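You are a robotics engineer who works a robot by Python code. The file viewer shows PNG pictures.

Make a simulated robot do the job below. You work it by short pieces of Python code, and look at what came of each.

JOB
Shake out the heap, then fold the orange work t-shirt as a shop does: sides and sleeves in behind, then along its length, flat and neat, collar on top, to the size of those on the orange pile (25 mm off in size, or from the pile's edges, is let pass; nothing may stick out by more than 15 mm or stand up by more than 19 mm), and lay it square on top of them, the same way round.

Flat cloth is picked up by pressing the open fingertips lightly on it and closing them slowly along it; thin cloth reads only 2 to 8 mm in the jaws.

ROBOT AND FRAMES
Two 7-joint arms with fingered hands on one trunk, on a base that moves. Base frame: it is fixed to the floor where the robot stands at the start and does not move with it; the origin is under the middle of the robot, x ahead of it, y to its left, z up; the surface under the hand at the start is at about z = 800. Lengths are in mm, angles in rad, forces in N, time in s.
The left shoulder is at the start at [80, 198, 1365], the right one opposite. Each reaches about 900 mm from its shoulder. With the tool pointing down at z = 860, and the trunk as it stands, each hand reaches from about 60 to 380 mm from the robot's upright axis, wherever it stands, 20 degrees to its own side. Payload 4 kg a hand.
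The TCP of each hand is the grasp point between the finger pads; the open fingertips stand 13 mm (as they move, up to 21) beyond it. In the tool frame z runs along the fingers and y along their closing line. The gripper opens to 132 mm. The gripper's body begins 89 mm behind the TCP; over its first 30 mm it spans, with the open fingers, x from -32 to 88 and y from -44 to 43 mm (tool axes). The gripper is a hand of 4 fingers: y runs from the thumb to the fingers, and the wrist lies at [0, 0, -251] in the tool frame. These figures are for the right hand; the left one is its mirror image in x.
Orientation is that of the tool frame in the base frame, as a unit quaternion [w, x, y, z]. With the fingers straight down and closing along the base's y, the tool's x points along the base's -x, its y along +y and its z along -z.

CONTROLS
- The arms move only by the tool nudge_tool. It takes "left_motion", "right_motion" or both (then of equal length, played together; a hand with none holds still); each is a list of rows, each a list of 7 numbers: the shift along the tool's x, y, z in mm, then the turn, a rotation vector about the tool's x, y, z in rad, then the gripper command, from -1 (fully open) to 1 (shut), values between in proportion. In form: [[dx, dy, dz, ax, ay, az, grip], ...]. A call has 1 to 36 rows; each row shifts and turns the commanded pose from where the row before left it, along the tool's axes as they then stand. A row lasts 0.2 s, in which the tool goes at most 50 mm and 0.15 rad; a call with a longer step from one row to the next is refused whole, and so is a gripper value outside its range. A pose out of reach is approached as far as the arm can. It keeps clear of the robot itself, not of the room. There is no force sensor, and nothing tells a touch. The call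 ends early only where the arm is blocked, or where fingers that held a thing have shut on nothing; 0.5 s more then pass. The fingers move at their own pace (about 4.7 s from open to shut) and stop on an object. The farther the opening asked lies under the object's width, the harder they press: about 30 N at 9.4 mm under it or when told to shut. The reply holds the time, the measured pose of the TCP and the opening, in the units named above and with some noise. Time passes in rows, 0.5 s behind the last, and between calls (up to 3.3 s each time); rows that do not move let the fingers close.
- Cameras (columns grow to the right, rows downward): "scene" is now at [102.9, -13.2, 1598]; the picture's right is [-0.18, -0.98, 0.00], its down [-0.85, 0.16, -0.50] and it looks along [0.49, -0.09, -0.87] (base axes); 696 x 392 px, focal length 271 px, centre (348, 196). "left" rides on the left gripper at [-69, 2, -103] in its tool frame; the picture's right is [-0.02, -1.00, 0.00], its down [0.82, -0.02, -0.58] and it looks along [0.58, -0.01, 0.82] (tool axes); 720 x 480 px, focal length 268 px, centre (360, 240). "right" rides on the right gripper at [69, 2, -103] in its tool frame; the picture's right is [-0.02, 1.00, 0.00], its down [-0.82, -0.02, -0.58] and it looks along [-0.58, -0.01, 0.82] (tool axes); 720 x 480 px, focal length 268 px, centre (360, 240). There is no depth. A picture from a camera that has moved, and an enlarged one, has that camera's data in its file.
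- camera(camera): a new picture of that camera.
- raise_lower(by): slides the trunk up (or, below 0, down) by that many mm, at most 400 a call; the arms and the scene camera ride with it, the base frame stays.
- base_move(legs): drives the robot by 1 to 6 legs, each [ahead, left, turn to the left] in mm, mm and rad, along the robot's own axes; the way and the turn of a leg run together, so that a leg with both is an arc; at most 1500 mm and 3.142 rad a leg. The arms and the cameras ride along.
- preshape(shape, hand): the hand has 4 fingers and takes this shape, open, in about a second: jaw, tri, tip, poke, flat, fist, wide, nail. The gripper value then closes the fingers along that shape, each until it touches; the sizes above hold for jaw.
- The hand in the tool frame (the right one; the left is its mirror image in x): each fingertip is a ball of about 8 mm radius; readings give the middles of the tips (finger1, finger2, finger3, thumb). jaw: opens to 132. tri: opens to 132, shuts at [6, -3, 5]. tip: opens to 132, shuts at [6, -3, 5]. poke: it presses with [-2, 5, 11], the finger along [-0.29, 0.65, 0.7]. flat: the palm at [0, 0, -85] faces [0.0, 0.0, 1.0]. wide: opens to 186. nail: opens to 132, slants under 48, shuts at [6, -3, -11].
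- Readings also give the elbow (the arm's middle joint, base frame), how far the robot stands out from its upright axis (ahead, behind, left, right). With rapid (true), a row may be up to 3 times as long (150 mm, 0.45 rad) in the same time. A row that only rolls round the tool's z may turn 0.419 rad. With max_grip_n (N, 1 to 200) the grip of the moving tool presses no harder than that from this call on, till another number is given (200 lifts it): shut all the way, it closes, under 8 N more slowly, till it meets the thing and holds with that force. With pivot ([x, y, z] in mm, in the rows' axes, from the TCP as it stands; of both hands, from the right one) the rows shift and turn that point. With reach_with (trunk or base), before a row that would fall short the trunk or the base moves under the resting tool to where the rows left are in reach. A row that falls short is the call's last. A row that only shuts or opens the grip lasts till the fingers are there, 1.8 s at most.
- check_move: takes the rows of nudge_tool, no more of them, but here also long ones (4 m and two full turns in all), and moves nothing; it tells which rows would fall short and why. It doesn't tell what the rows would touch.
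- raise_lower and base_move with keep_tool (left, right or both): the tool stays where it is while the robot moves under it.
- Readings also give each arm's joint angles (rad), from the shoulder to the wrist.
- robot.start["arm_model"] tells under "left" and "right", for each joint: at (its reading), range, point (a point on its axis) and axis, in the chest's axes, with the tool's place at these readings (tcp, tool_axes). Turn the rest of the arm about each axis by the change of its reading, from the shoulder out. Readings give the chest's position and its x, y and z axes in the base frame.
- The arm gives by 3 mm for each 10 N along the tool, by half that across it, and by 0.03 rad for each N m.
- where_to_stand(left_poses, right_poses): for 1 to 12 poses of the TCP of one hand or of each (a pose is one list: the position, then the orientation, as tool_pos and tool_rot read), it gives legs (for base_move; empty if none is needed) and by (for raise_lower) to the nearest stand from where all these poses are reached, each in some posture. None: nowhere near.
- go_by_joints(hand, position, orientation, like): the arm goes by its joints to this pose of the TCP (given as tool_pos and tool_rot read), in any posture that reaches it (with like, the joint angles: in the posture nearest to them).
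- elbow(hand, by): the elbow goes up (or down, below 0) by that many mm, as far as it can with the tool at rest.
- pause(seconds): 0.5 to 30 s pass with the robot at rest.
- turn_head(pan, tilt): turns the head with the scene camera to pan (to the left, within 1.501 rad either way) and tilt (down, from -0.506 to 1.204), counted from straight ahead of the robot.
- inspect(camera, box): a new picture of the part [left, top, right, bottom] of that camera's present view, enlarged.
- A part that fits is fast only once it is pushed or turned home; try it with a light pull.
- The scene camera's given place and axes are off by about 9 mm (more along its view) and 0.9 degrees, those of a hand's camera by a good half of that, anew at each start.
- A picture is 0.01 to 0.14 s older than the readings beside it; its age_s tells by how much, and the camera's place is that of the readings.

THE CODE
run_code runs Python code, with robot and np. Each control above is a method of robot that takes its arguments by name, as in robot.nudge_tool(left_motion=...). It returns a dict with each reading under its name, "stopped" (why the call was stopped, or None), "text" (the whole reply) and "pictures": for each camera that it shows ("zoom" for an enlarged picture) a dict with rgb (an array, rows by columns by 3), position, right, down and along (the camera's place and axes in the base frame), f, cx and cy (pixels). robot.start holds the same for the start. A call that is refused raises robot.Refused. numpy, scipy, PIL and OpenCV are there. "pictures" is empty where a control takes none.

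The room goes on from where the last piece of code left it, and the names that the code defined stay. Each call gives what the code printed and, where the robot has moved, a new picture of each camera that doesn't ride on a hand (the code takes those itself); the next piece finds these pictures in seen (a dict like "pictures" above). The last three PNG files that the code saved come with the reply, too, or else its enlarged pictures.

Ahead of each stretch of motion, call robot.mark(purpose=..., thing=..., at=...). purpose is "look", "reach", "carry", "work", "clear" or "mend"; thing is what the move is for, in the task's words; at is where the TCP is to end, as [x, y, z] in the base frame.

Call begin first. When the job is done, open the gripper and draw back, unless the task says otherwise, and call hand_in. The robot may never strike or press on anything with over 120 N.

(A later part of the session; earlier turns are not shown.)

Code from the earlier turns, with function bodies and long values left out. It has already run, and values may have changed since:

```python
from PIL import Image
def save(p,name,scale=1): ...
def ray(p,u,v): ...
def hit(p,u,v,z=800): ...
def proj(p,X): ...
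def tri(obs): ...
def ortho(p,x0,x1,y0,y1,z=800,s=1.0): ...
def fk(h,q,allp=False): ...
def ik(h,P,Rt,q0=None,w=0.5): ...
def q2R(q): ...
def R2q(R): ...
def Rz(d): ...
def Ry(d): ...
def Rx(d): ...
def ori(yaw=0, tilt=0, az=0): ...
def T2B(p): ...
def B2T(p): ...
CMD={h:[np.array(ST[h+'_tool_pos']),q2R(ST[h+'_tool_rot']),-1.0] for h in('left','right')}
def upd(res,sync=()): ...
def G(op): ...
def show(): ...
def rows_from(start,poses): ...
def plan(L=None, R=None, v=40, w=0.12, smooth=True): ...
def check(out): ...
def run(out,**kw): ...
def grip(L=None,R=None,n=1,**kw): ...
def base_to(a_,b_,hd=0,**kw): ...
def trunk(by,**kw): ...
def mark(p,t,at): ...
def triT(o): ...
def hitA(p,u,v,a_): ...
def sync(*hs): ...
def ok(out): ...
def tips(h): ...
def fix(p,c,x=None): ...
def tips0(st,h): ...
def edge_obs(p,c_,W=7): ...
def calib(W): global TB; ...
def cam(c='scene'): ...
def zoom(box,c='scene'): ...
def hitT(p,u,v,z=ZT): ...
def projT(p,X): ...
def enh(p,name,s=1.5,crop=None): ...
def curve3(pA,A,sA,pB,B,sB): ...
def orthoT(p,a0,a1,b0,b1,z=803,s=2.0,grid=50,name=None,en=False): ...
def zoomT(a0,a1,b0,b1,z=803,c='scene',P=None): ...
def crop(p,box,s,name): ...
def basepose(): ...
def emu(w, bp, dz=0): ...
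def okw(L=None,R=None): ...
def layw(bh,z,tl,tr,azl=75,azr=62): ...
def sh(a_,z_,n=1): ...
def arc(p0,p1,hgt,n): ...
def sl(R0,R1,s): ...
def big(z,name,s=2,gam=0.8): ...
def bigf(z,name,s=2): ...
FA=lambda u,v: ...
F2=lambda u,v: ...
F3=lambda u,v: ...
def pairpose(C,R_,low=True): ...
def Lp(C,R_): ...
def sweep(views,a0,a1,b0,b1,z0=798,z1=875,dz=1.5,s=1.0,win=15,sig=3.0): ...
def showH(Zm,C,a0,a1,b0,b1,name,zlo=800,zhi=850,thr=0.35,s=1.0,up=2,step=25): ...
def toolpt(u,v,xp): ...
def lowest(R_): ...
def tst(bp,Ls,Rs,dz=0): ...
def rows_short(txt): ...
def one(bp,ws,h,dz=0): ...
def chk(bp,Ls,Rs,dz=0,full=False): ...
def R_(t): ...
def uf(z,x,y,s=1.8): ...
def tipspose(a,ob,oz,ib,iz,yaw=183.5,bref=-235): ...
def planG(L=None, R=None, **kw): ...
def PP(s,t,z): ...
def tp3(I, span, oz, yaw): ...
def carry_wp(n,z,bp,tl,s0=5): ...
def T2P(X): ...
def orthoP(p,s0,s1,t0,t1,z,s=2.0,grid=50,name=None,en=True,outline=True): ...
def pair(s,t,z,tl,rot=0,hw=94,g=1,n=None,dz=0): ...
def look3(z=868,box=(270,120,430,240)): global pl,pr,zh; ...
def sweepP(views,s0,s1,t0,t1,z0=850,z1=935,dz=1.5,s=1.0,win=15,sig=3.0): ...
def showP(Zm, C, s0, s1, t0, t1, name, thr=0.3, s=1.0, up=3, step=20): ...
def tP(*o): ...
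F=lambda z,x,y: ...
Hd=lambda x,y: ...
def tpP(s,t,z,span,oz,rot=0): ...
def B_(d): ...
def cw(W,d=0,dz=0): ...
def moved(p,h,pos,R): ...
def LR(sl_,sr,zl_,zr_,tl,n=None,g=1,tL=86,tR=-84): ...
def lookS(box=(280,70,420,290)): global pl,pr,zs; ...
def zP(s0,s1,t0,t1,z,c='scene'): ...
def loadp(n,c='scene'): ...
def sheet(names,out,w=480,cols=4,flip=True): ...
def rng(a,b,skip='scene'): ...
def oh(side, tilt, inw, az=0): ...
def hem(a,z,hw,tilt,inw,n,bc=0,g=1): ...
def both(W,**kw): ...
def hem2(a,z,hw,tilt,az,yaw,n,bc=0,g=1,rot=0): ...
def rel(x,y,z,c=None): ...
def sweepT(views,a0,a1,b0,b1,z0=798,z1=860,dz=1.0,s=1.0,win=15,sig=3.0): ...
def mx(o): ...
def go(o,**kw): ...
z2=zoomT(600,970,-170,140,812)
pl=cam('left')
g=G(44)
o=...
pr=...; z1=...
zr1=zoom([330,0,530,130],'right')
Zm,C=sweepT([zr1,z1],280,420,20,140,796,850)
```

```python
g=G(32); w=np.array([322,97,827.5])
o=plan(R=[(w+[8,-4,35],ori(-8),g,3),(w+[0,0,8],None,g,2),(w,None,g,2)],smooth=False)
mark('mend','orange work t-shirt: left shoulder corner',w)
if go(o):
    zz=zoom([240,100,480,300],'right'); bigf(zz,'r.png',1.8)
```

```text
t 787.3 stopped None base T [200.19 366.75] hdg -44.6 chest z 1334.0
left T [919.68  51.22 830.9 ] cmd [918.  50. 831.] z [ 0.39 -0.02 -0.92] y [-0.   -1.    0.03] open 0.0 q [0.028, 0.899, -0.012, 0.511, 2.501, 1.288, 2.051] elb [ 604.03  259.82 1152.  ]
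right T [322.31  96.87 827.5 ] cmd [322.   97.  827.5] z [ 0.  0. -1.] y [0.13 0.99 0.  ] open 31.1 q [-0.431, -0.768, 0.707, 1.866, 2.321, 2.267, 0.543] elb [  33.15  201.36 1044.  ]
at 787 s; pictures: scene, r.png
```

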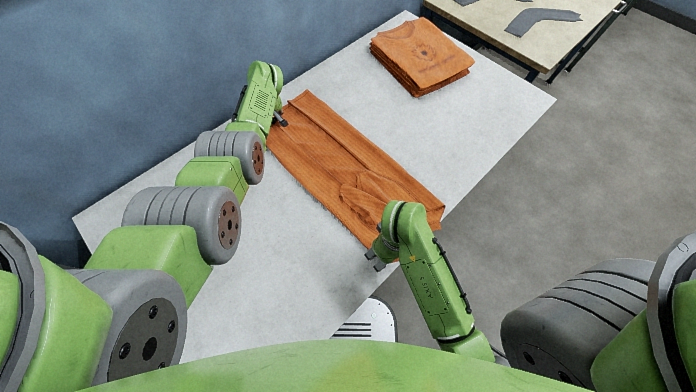

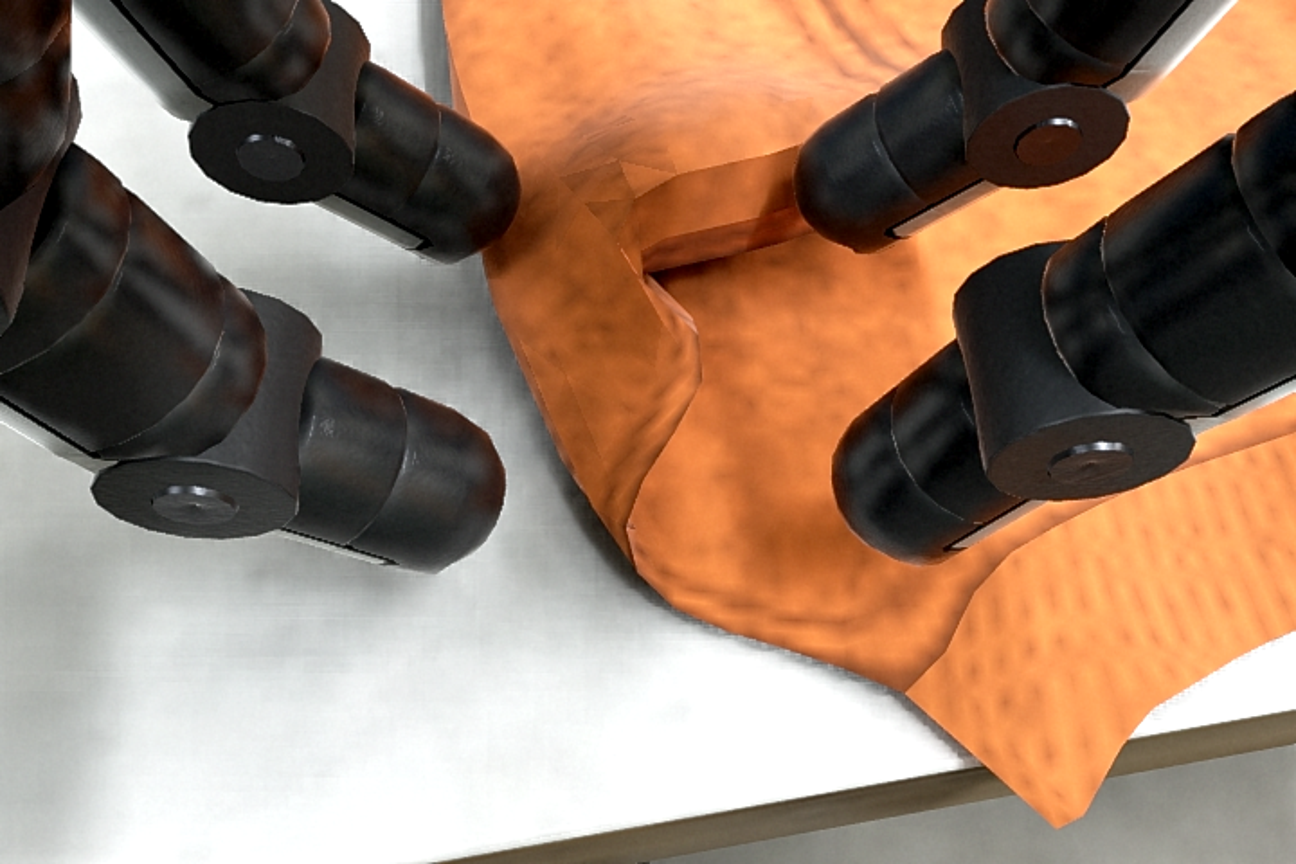

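```python
pL=B2T(CMD['left'][0])
o=plan(L=[(None,None,1,8),(pL+[-10,1,0],None,1,4)],R=[(w+[0,2,0],None,1,8),(w+[-24,8,0],None,1,4)],smooth=False)
if go(o):
    zz=zoom([240,100,480,300],'right'); bigf(zz,'r.png',1.8)
    zs=zoomT(250,1000,-200,230,810); orthoT(zs,250,1000,-300,300,809,1.4,name='o.png',en=True)
```

```text
t 791.5 stopped None base T [200.19 366.75] hdg -44.6 chest z 1334.0
left T [909.39  52.16 831.  ] cmd [908.  51. 831.] z [ 0.39 -0.02 -0.92] y [-0.   -1.    0.03] open 0.0 q [0.016, 0.806, 0.049, 0.597, 2.48, 1.358, 2.021] elb [ 592.56  265.33 1135.  ]
right T [299.67 104.28 827.4 ] cmd [298.  105.  827.5] z [ 0.  0. -1.] y [0.13 0.99 0.  ] open 0.0 q [-0.428, -0.838, 0.679, 1.943, 2.346, 2.227, 0.565] elb [   9.93  210.16 1050.  ]
at 793 s; pictures: scene, r.png, o.png
```

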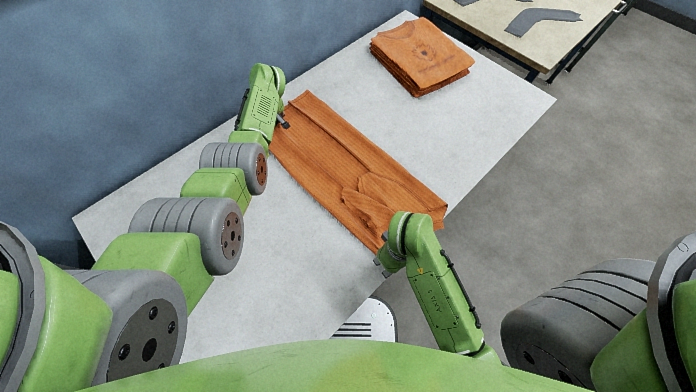

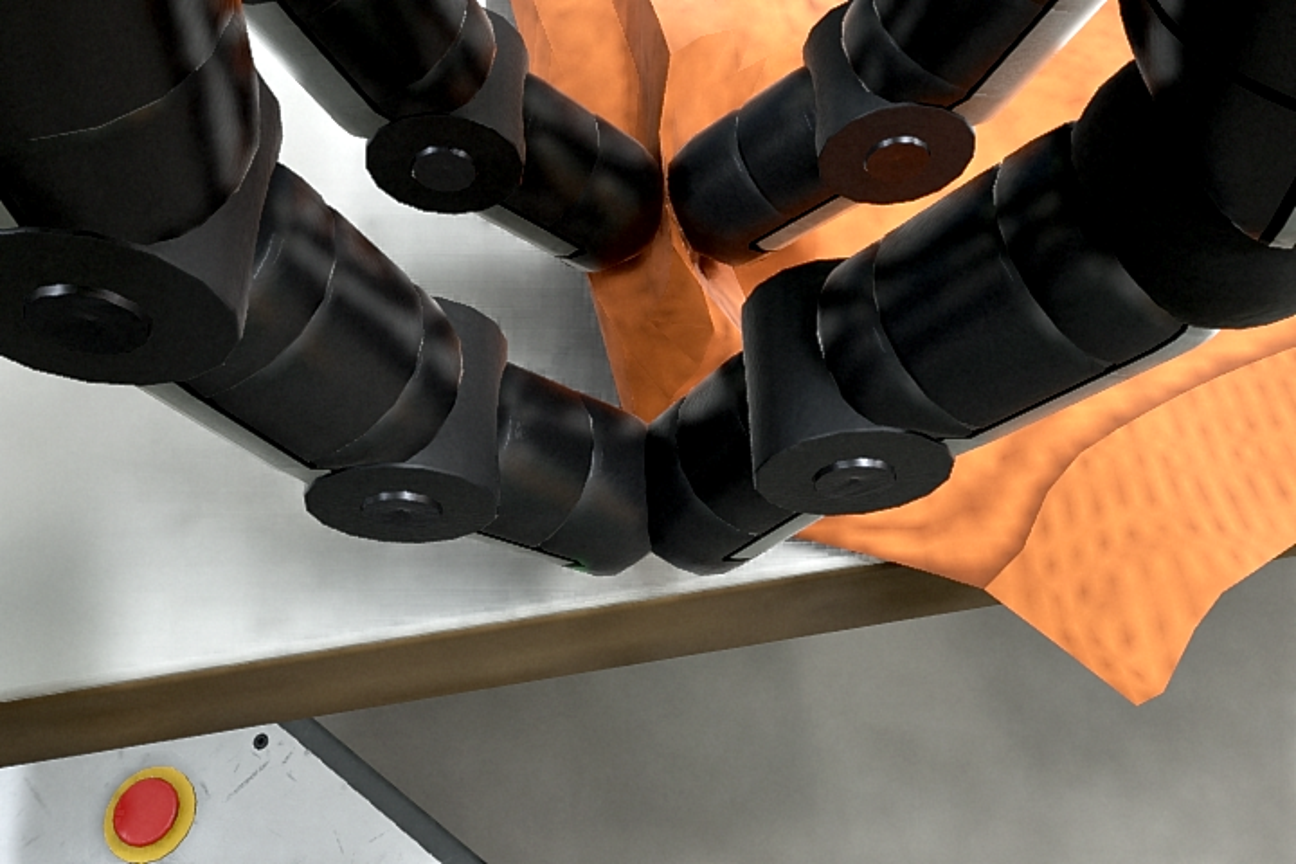

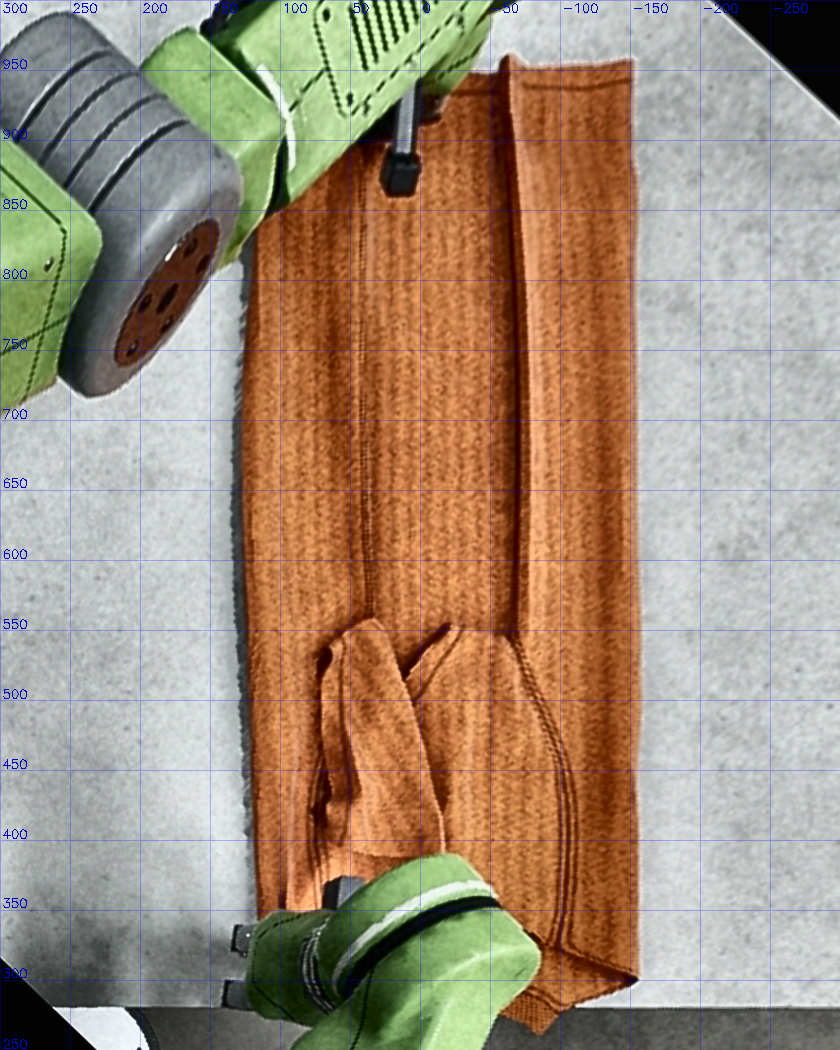

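```python
g=G(26); pL=B2T(CMD['left'][0]); pR=B2T(CMD['right'][0])
o=plan(L=[(pL+[0,-1,2],None,g,6),(pL+[-2,-10,34],None,g,2),(np.array([830,130,930.]),ori(165,15,-20),G(44),4)],
       R=[(pR+[0,2,2],None,g,6),(pR+[4,0,30],None,g,2),(np.array([335,70,885.]),ori(0),G(40),4)])
mark('clear','orange work t-shirt: left side folded',[830,130,930])
if go(o):
    pr=cam('right'); bigf(pr,'r.png',1.8)
    pl=cam('left'); bigf(pl,'l.png',1.8)
    zs=zoomT(250,1000,-200,230,810); orthoT(zs,250,1000,-300,300,809,1.4,name='o.png',en=True)
```

```text
t 796.4 stopped None base T [200.1  366.71] hdg -44.6 chest z 1334.0
left T [830.58 131.11 930.2 ] cmd [830. 130. 930.] z [ 0.24 -0.09 -0.97] y [-0.26 -0.96  0.03] open 44.4 q [0.101, 0.202, 0.637, 1.141, 2.318, 2.147, 1.215] elb [ 538.26  338.46 1085.  ]
right T [336.47  69.51 884.8 ] cmd [335.  70. 885.] z [-0. -0. -1.] y [-0.  1. -0.] open 39.9 q [-0.342, -0.822, 0.997, 1.763, 2.14, 2.52, 0.131] elb [  66.15  194.93 1061.  ]
at 796 s; pictures: scene, r.png, l.png, o.png
```

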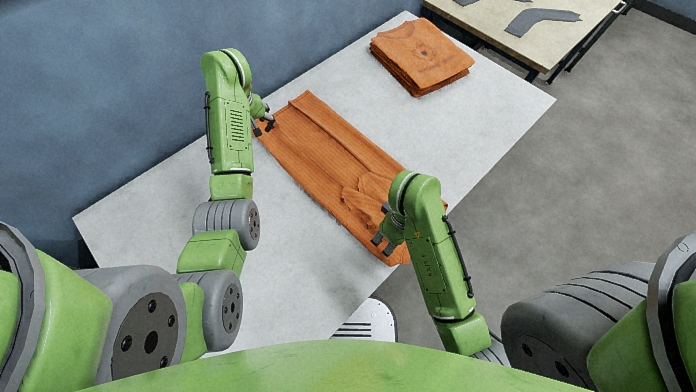

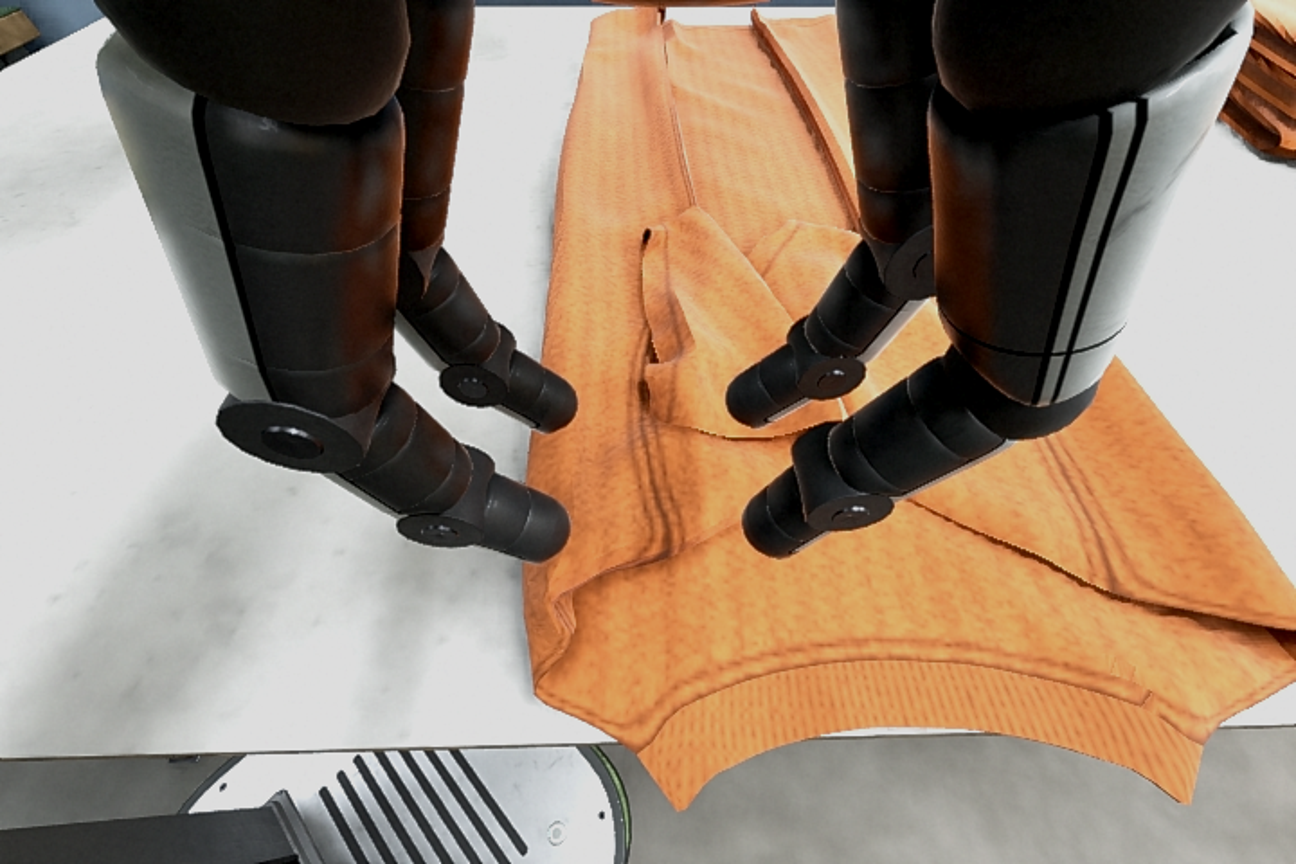

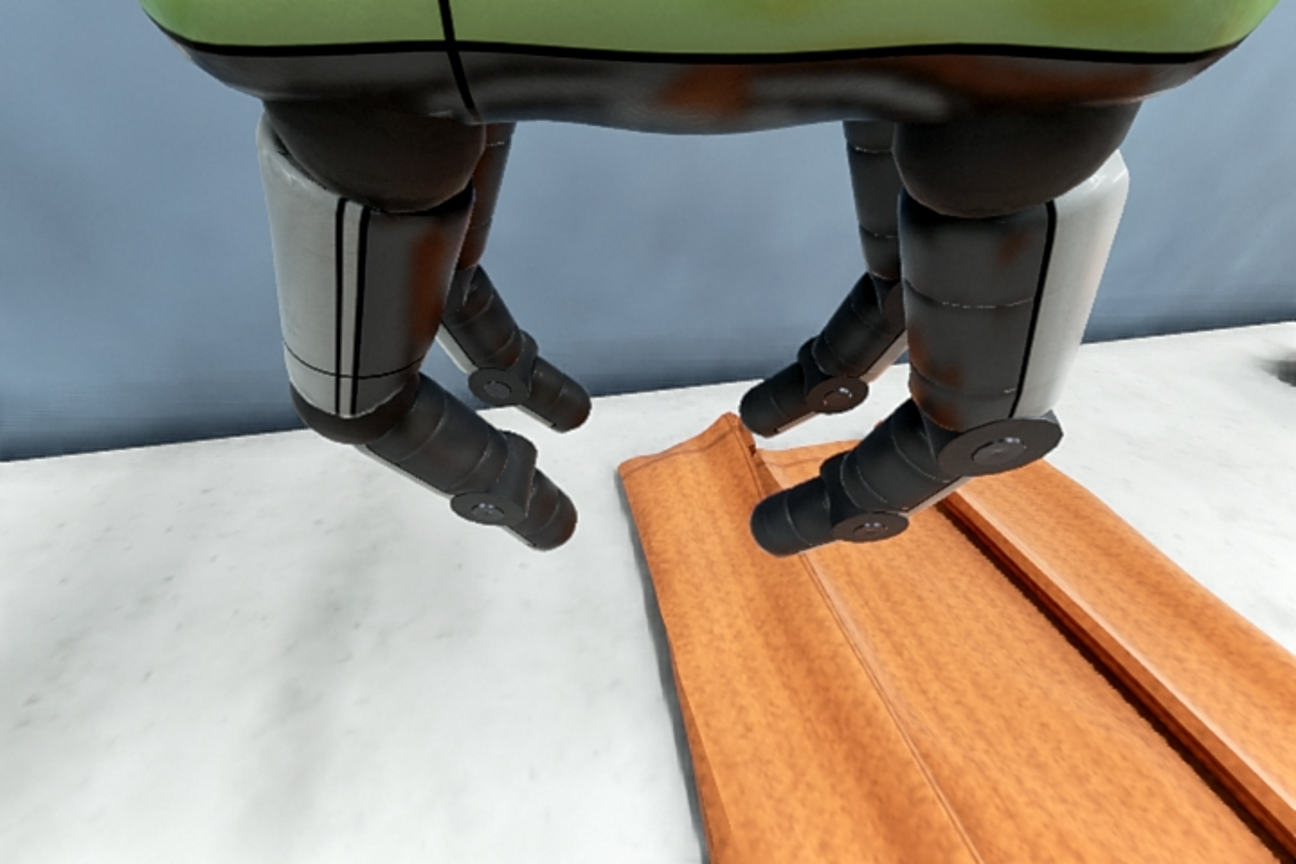

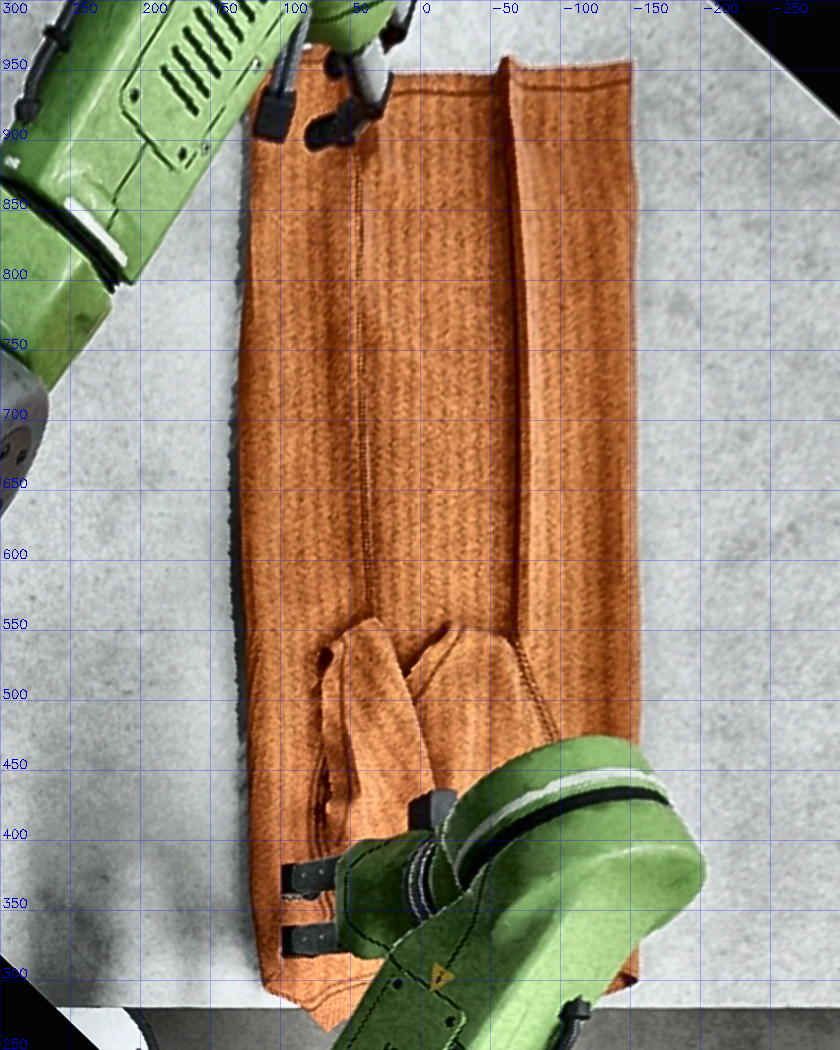

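```python
zr1=zoom([330,40,480,190],'right'); bigf(zr1,'r.png',1.6)
z1=zoomT(270,400,40,160,812); big(z1,'z.png',1.6)
Zm,C=sweepT([zr1,z1],280,380,40,140,796,850); showH(Zm,C,280,380,40,140,'a.png',800,840,0.3,1.0,7,10)
```

```text
at 796 s; pictures: r.png, z.png, a.png
```

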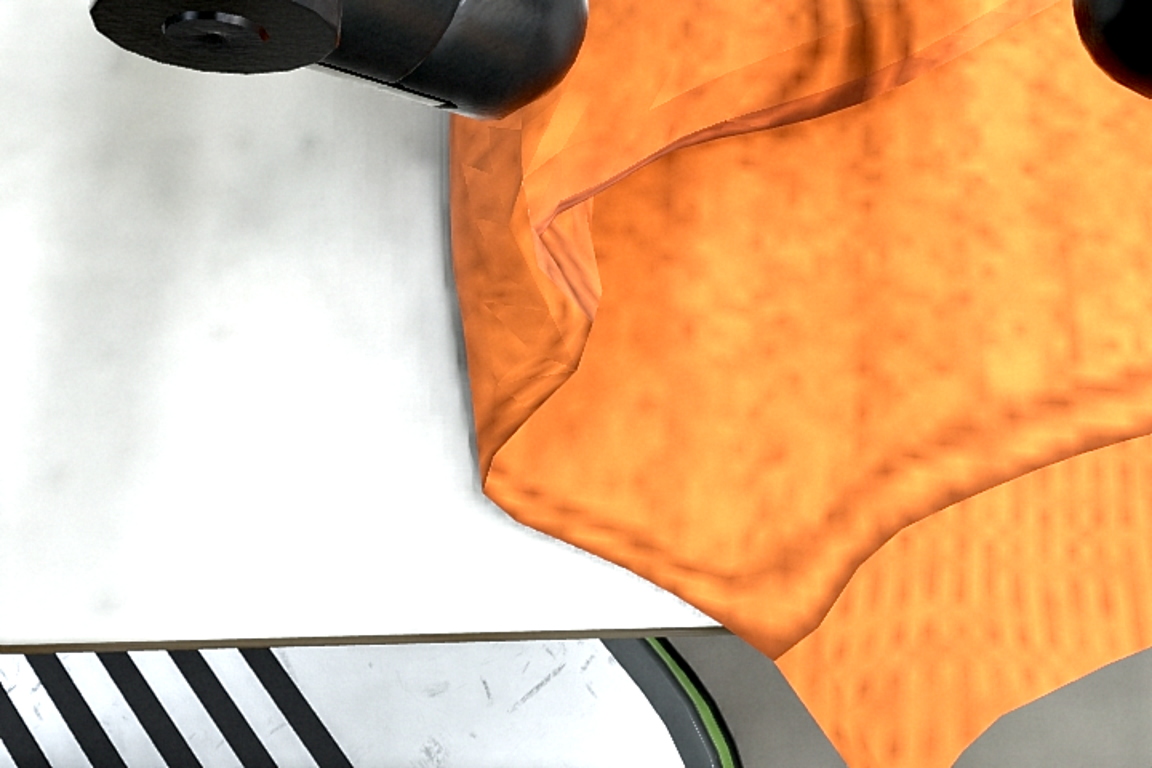

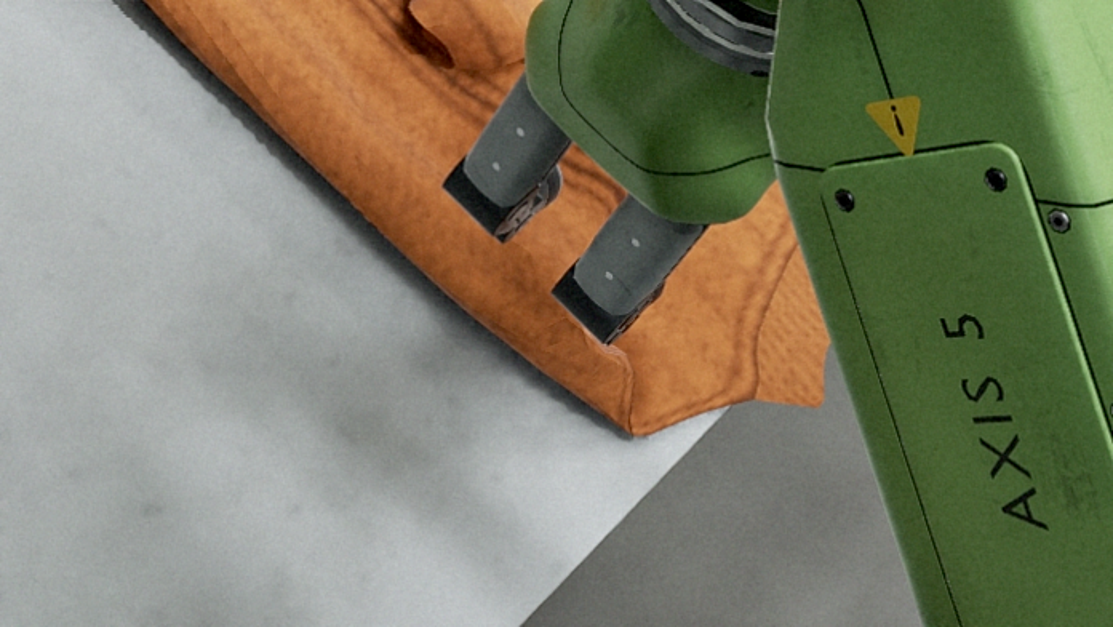

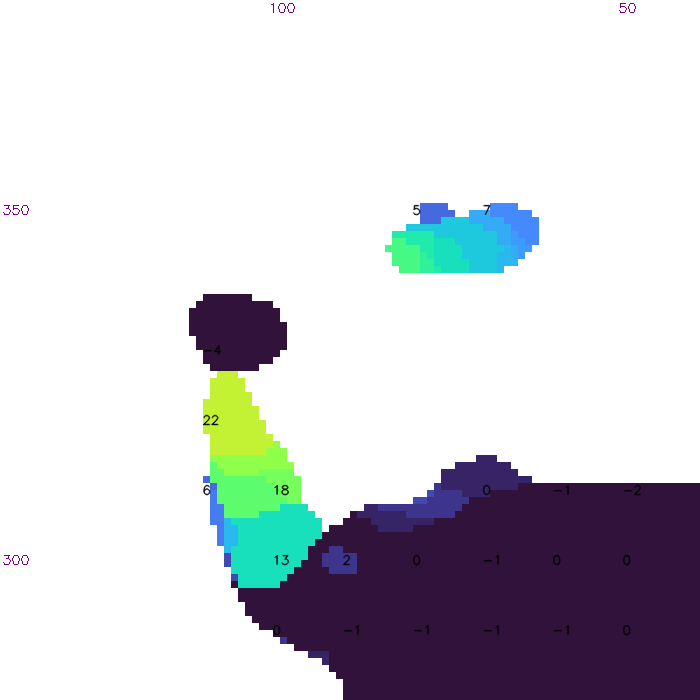

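```python
import inspect as _i
show()
```

```text
t 796.4 stopped None base T [200.1  366.71] hdg -44.6 chest z 1334.0
left T [830.58 131.11 930.2 ] cmd [830. 130. 930.] z [ 0.24 -0.09 -0.97] y [-0.26 -0.96  0.03] open 44.4 q [0.101, 0.202, 0.637, 1.141, 2.318, 2.147, 1.215] elb [ 538.26  338.46 1085.  ]
right T [336.47  69.51 884.8 ] cmd [335.  70. 885.] z [-0. -0. -1.] y [-0.  1. -0.] open 39.9 q [-0.342, -0.822, 0.997, 1.763, 2.14, 2.52, 0.131] elb [  66.15  194.93 1061.  ]
at 796 s; pictures: none, as the robot has not moved
```

```python
ps=cam('scene'); pl=cam('left'); pr=cam('right')
Image.fromarray(ps['rgb'].astype('uint8')).resize((1392,784),Image.BICUBIC).save('s.png')
Image.fromarray(np.hstack([pl['rgb'],pr['rgb']]).astype('uint8')).save('h.png')
z=zoomT(240,1000,-200,180,805); orthoT(z,230,1000,-230,200,806,1.5,name='o.png',en=True)
```

```text
at 796 s; pictures: s.png, h.png, o.png
```

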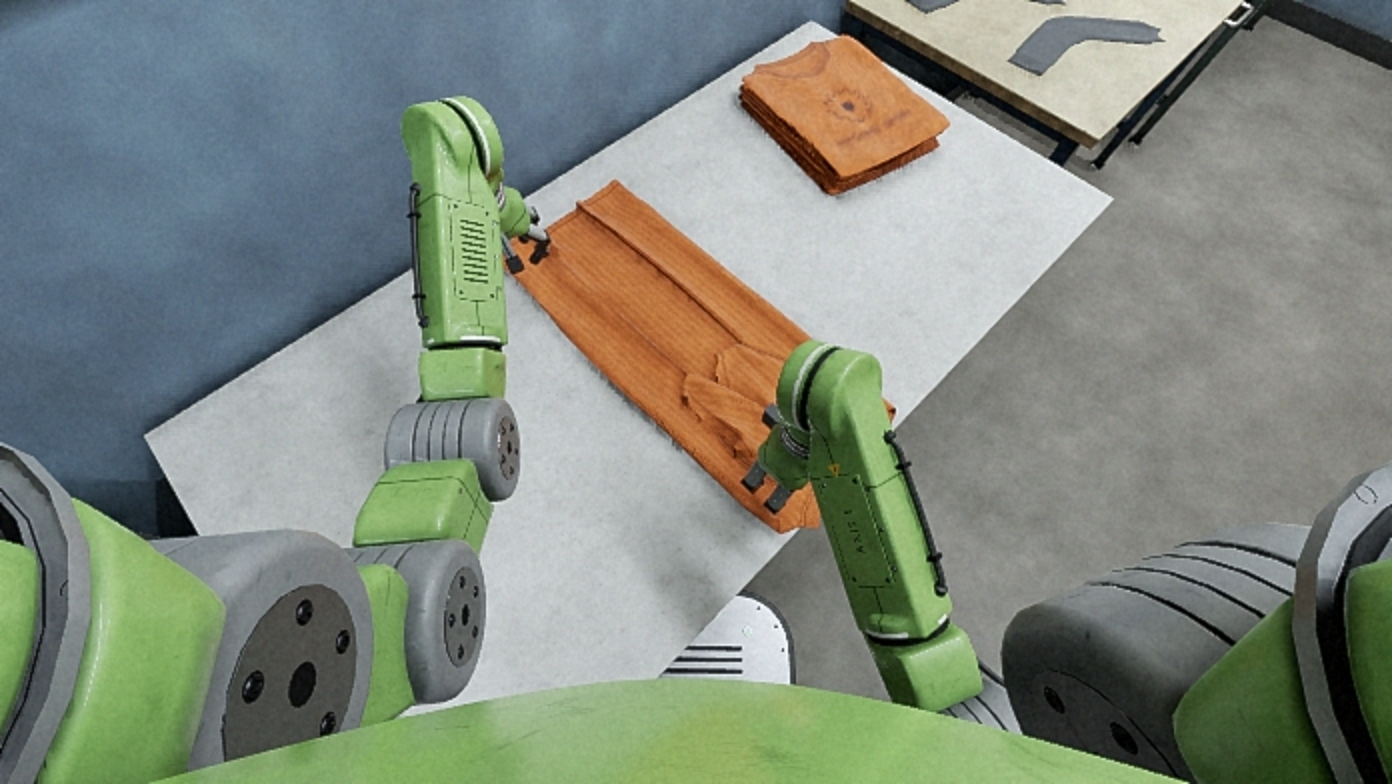

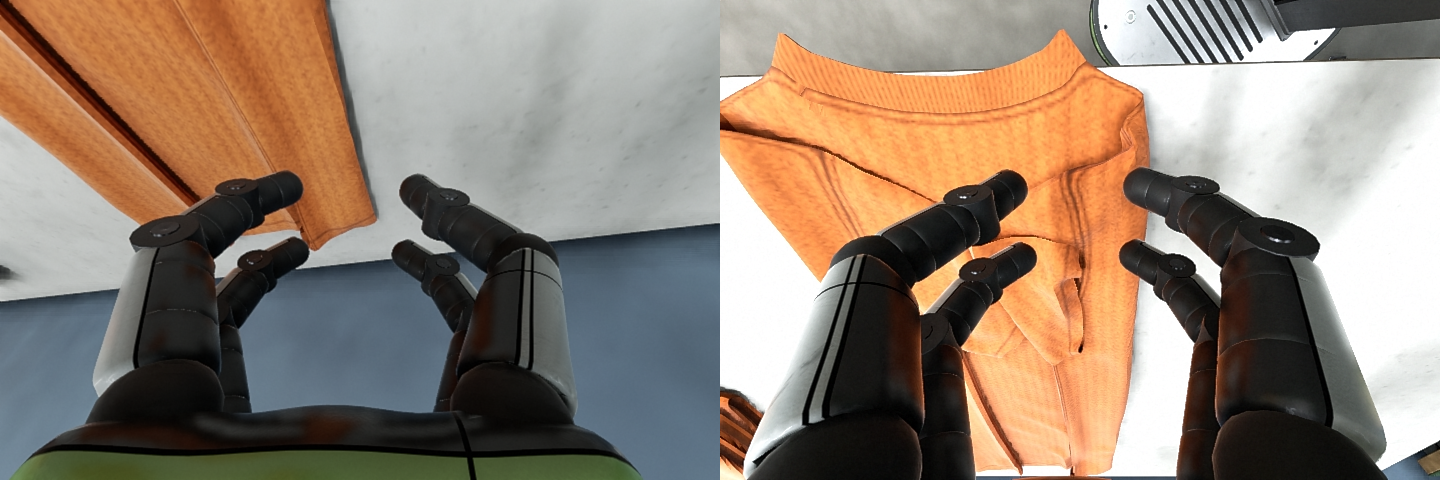

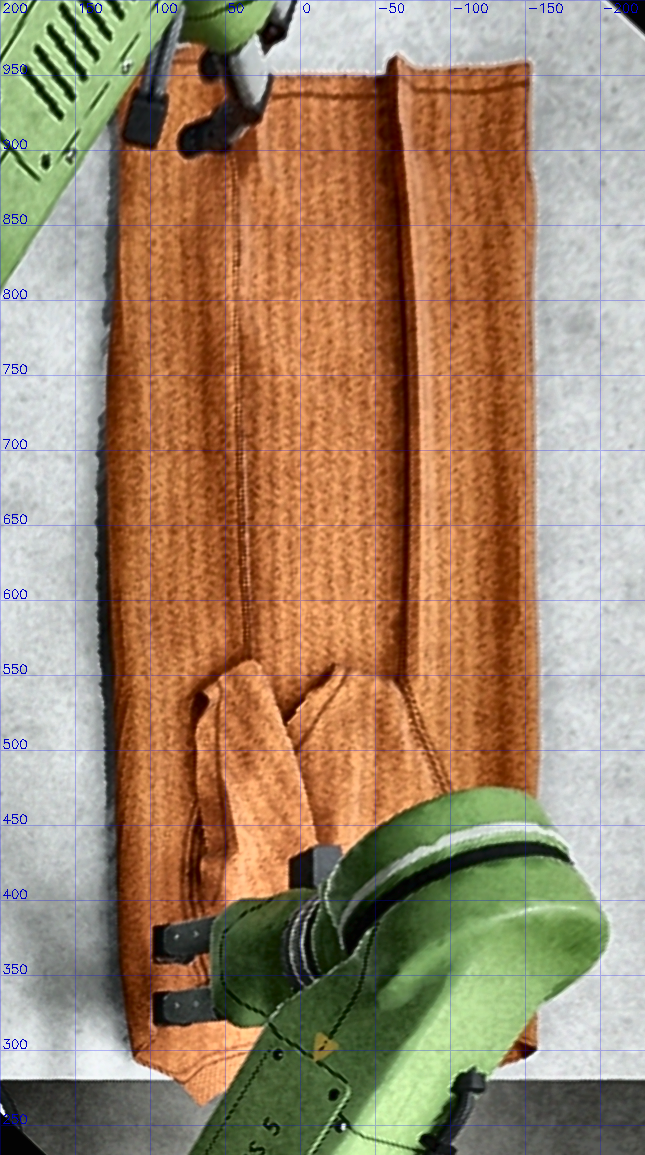

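```python
z1=zoom([330,40,480,220],'right'); big(z1,'a.png',1.4)
z2=zoomT(270,420,20,140,815); big(z2,'b.png',1.4)
orthoT(pr,250,450,-20,150,815,4,grid=25,name='c.png',en=True)
print(z1['rgb'].shape,z2['rgb'].shape)
```

```text
(480, 720, 3) (392, 696, 3)
at 796 s; pictures: a.png, b.png, c.png
```

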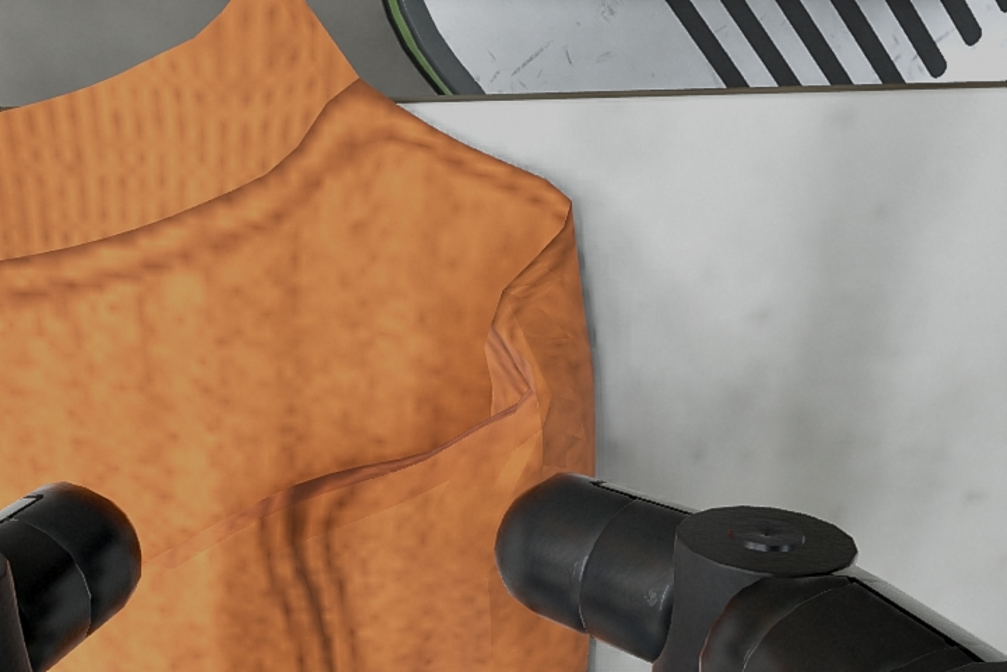

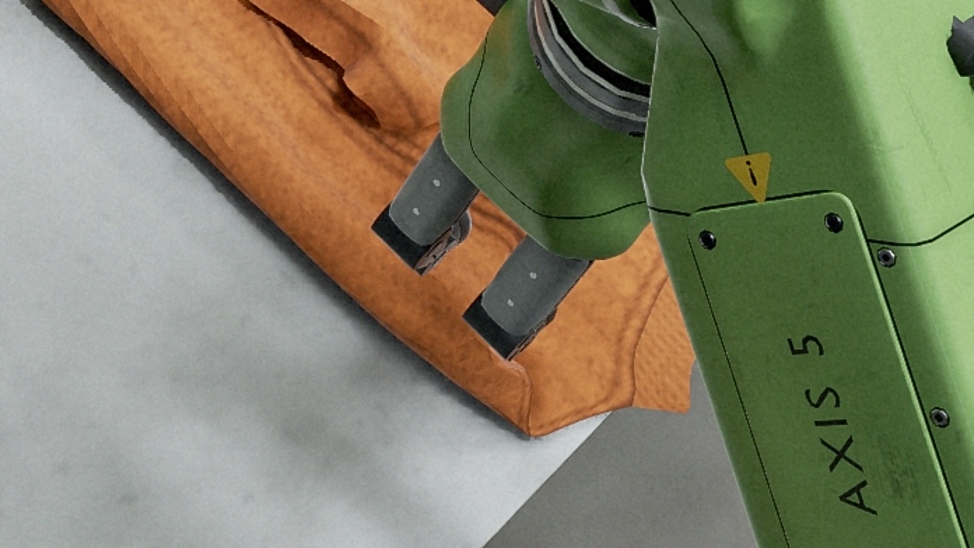

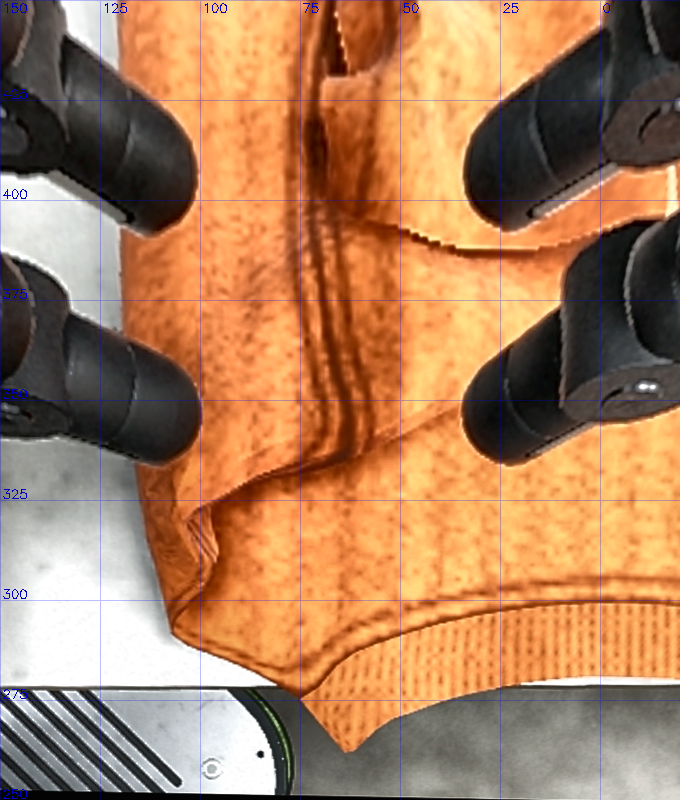

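```python
g=G(40)
mark('work','left shoulder fold of the t-shirt (press flat)',[335,67,819.5])
o=plan(R=[([335,83,848],ori(0),g,2),([335,75,832],ori(0),g,2),([335,67,819.5],ori(0),g,2),([335,67,819.5],ori(0),g,4),([337,66,845],ori(0),g,2),([345,62,885],ori(0),g,2)],smooth=False)
go(o)
pr2=cam('right'); z1=zoom([330,20,480,200],'right'); big(z1,'a.png',1.4)
z2=zoomT(270,420,20,140,815); big(z2,'b.png',1.4)
orthoT(pr2,250,450,-20,150,812,4,grid=25,name='c.png',en=True)
```

```text
t 799.7 stopped None base T [200.1  366.71] hdg -44.6 chest z 1336.2
left T [831.12 130.45 930.1 ] cmd [830. 130. 930.] z [ 0.24 -0.09 -0.97] y [-0.26 -0.97  0.02] open 44.4 q [0.101, 0.223, 0.593, 1.169, 2.309, 2.157, 1.21] elb [ 539.53  337.85 1084.  ]
right T [346.09  61.44 885.8 ] cmd [345.  62. 885.] z [-0. -0. -1.] y [-0.01  1.   -0.  ] open 39.9 q [-0.33, -0.787, 1.005, 1.721, 2.14, 2.519, 0.12] elb [  76.02  190.98 1062.  ]
at 800 s; pictures: scene, a.png, b.png, c.png
```

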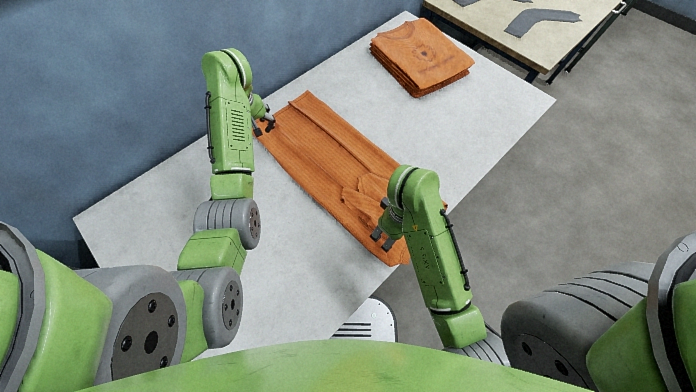

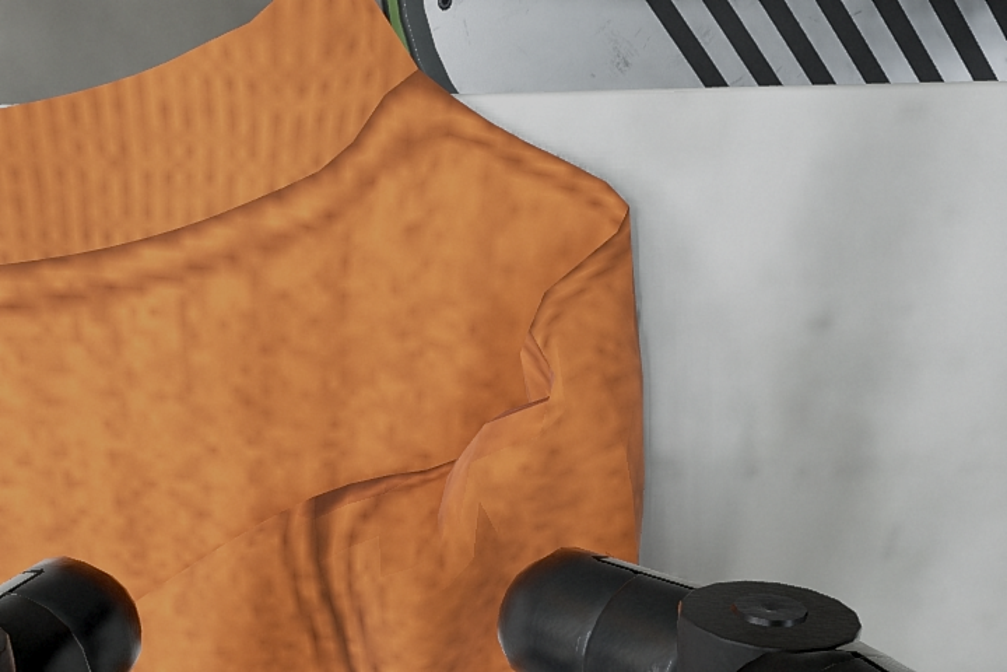

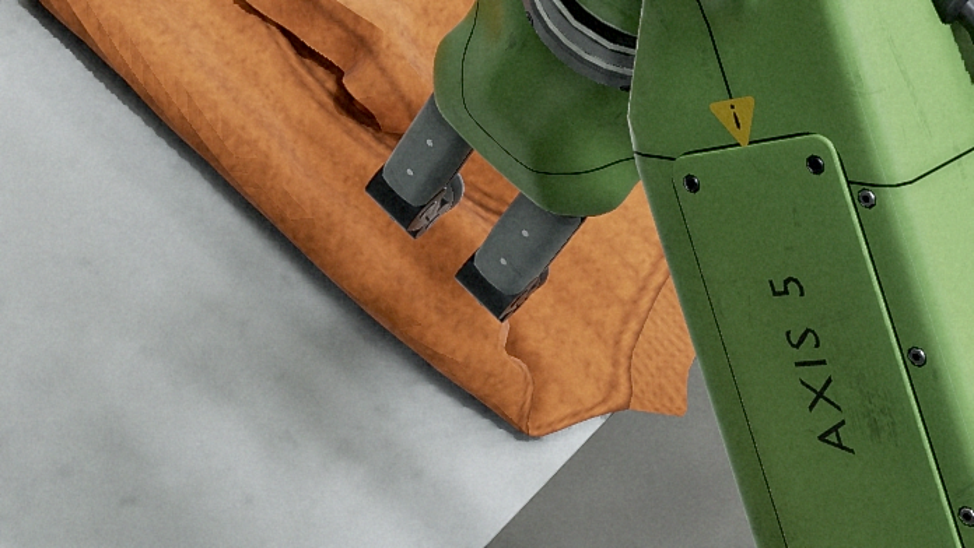

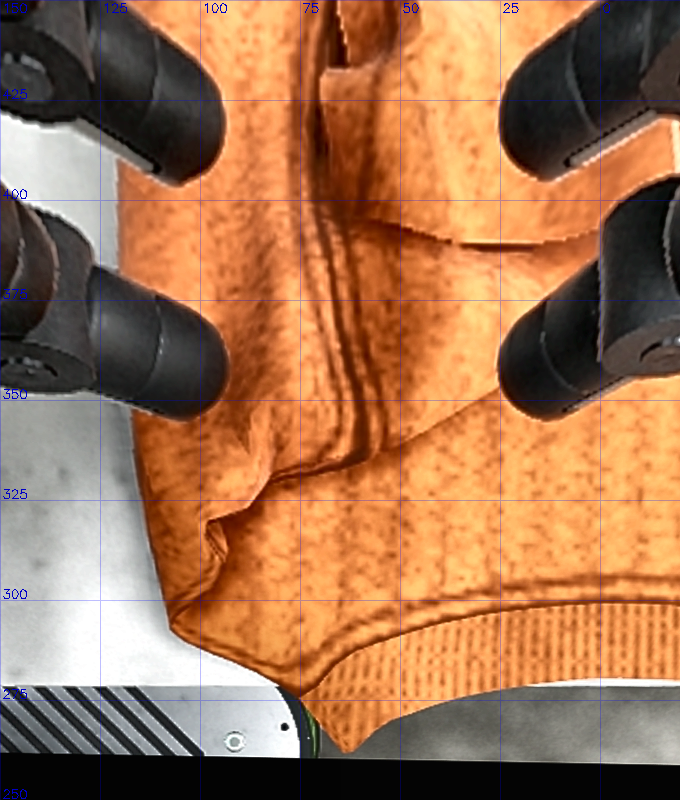

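```python
zp=zP(-30,370,-170,170,855); orthoP(zp,-40,380,-180,180,855,2.2,name='a.png')
zs=zoomT(255,420,0,140,812)
Zm,C=sweepT([pr,pr2,zs],260,420,-10,140,798,845,1.0,s=1.5,win=11) if False else sweepT([pr2,zs],260,420,-10,140,798,845,1.0,s=1.5,win=11)
showH(Zm,C,260,420,-10,140,'b.png',s=1.5,up=3,step=12)
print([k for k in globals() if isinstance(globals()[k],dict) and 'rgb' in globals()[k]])
```

```text
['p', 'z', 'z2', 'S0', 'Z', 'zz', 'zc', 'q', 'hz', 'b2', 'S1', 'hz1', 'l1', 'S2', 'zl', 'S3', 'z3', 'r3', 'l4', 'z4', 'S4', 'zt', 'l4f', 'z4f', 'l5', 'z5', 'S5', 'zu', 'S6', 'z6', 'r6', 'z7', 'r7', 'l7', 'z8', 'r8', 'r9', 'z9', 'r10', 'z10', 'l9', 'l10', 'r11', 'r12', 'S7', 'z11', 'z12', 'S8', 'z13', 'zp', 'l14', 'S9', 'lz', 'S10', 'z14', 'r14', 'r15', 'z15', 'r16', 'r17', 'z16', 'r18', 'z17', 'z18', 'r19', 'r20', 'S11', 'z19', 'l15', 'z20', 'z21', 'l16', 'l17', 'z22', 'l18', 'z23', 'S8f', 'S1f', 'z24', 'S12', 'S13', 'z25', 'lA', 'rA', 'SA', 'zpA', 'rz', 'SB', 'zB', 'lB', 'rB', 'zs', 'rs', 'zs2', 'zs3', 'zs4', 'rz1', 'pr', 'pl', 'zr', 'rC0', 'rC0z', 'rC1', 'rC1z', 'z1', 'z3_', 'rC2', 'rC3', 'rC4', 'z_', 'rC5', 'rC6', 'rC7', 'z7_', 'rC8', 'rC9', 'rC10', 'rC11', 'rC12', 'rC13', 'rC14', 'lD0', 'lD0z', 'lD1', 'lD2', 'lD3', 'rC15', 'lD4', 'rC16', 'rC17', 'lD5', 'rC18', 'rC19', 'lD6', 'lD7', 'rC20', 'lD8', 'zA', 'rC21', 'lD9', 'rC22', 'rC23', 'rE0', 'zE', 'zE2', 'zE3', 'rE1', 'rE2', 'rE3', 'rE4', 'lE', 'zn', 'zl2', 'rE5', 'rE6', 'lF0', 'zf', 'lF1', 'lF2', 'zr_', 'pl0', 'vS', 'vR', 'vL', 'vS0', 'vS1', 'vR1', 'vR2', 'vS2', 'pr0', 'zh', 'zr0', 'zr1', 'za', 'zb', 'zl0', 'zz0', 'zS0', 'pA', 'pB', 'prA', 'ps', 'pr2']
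at 800 s; pictures: a.png, b.png
```

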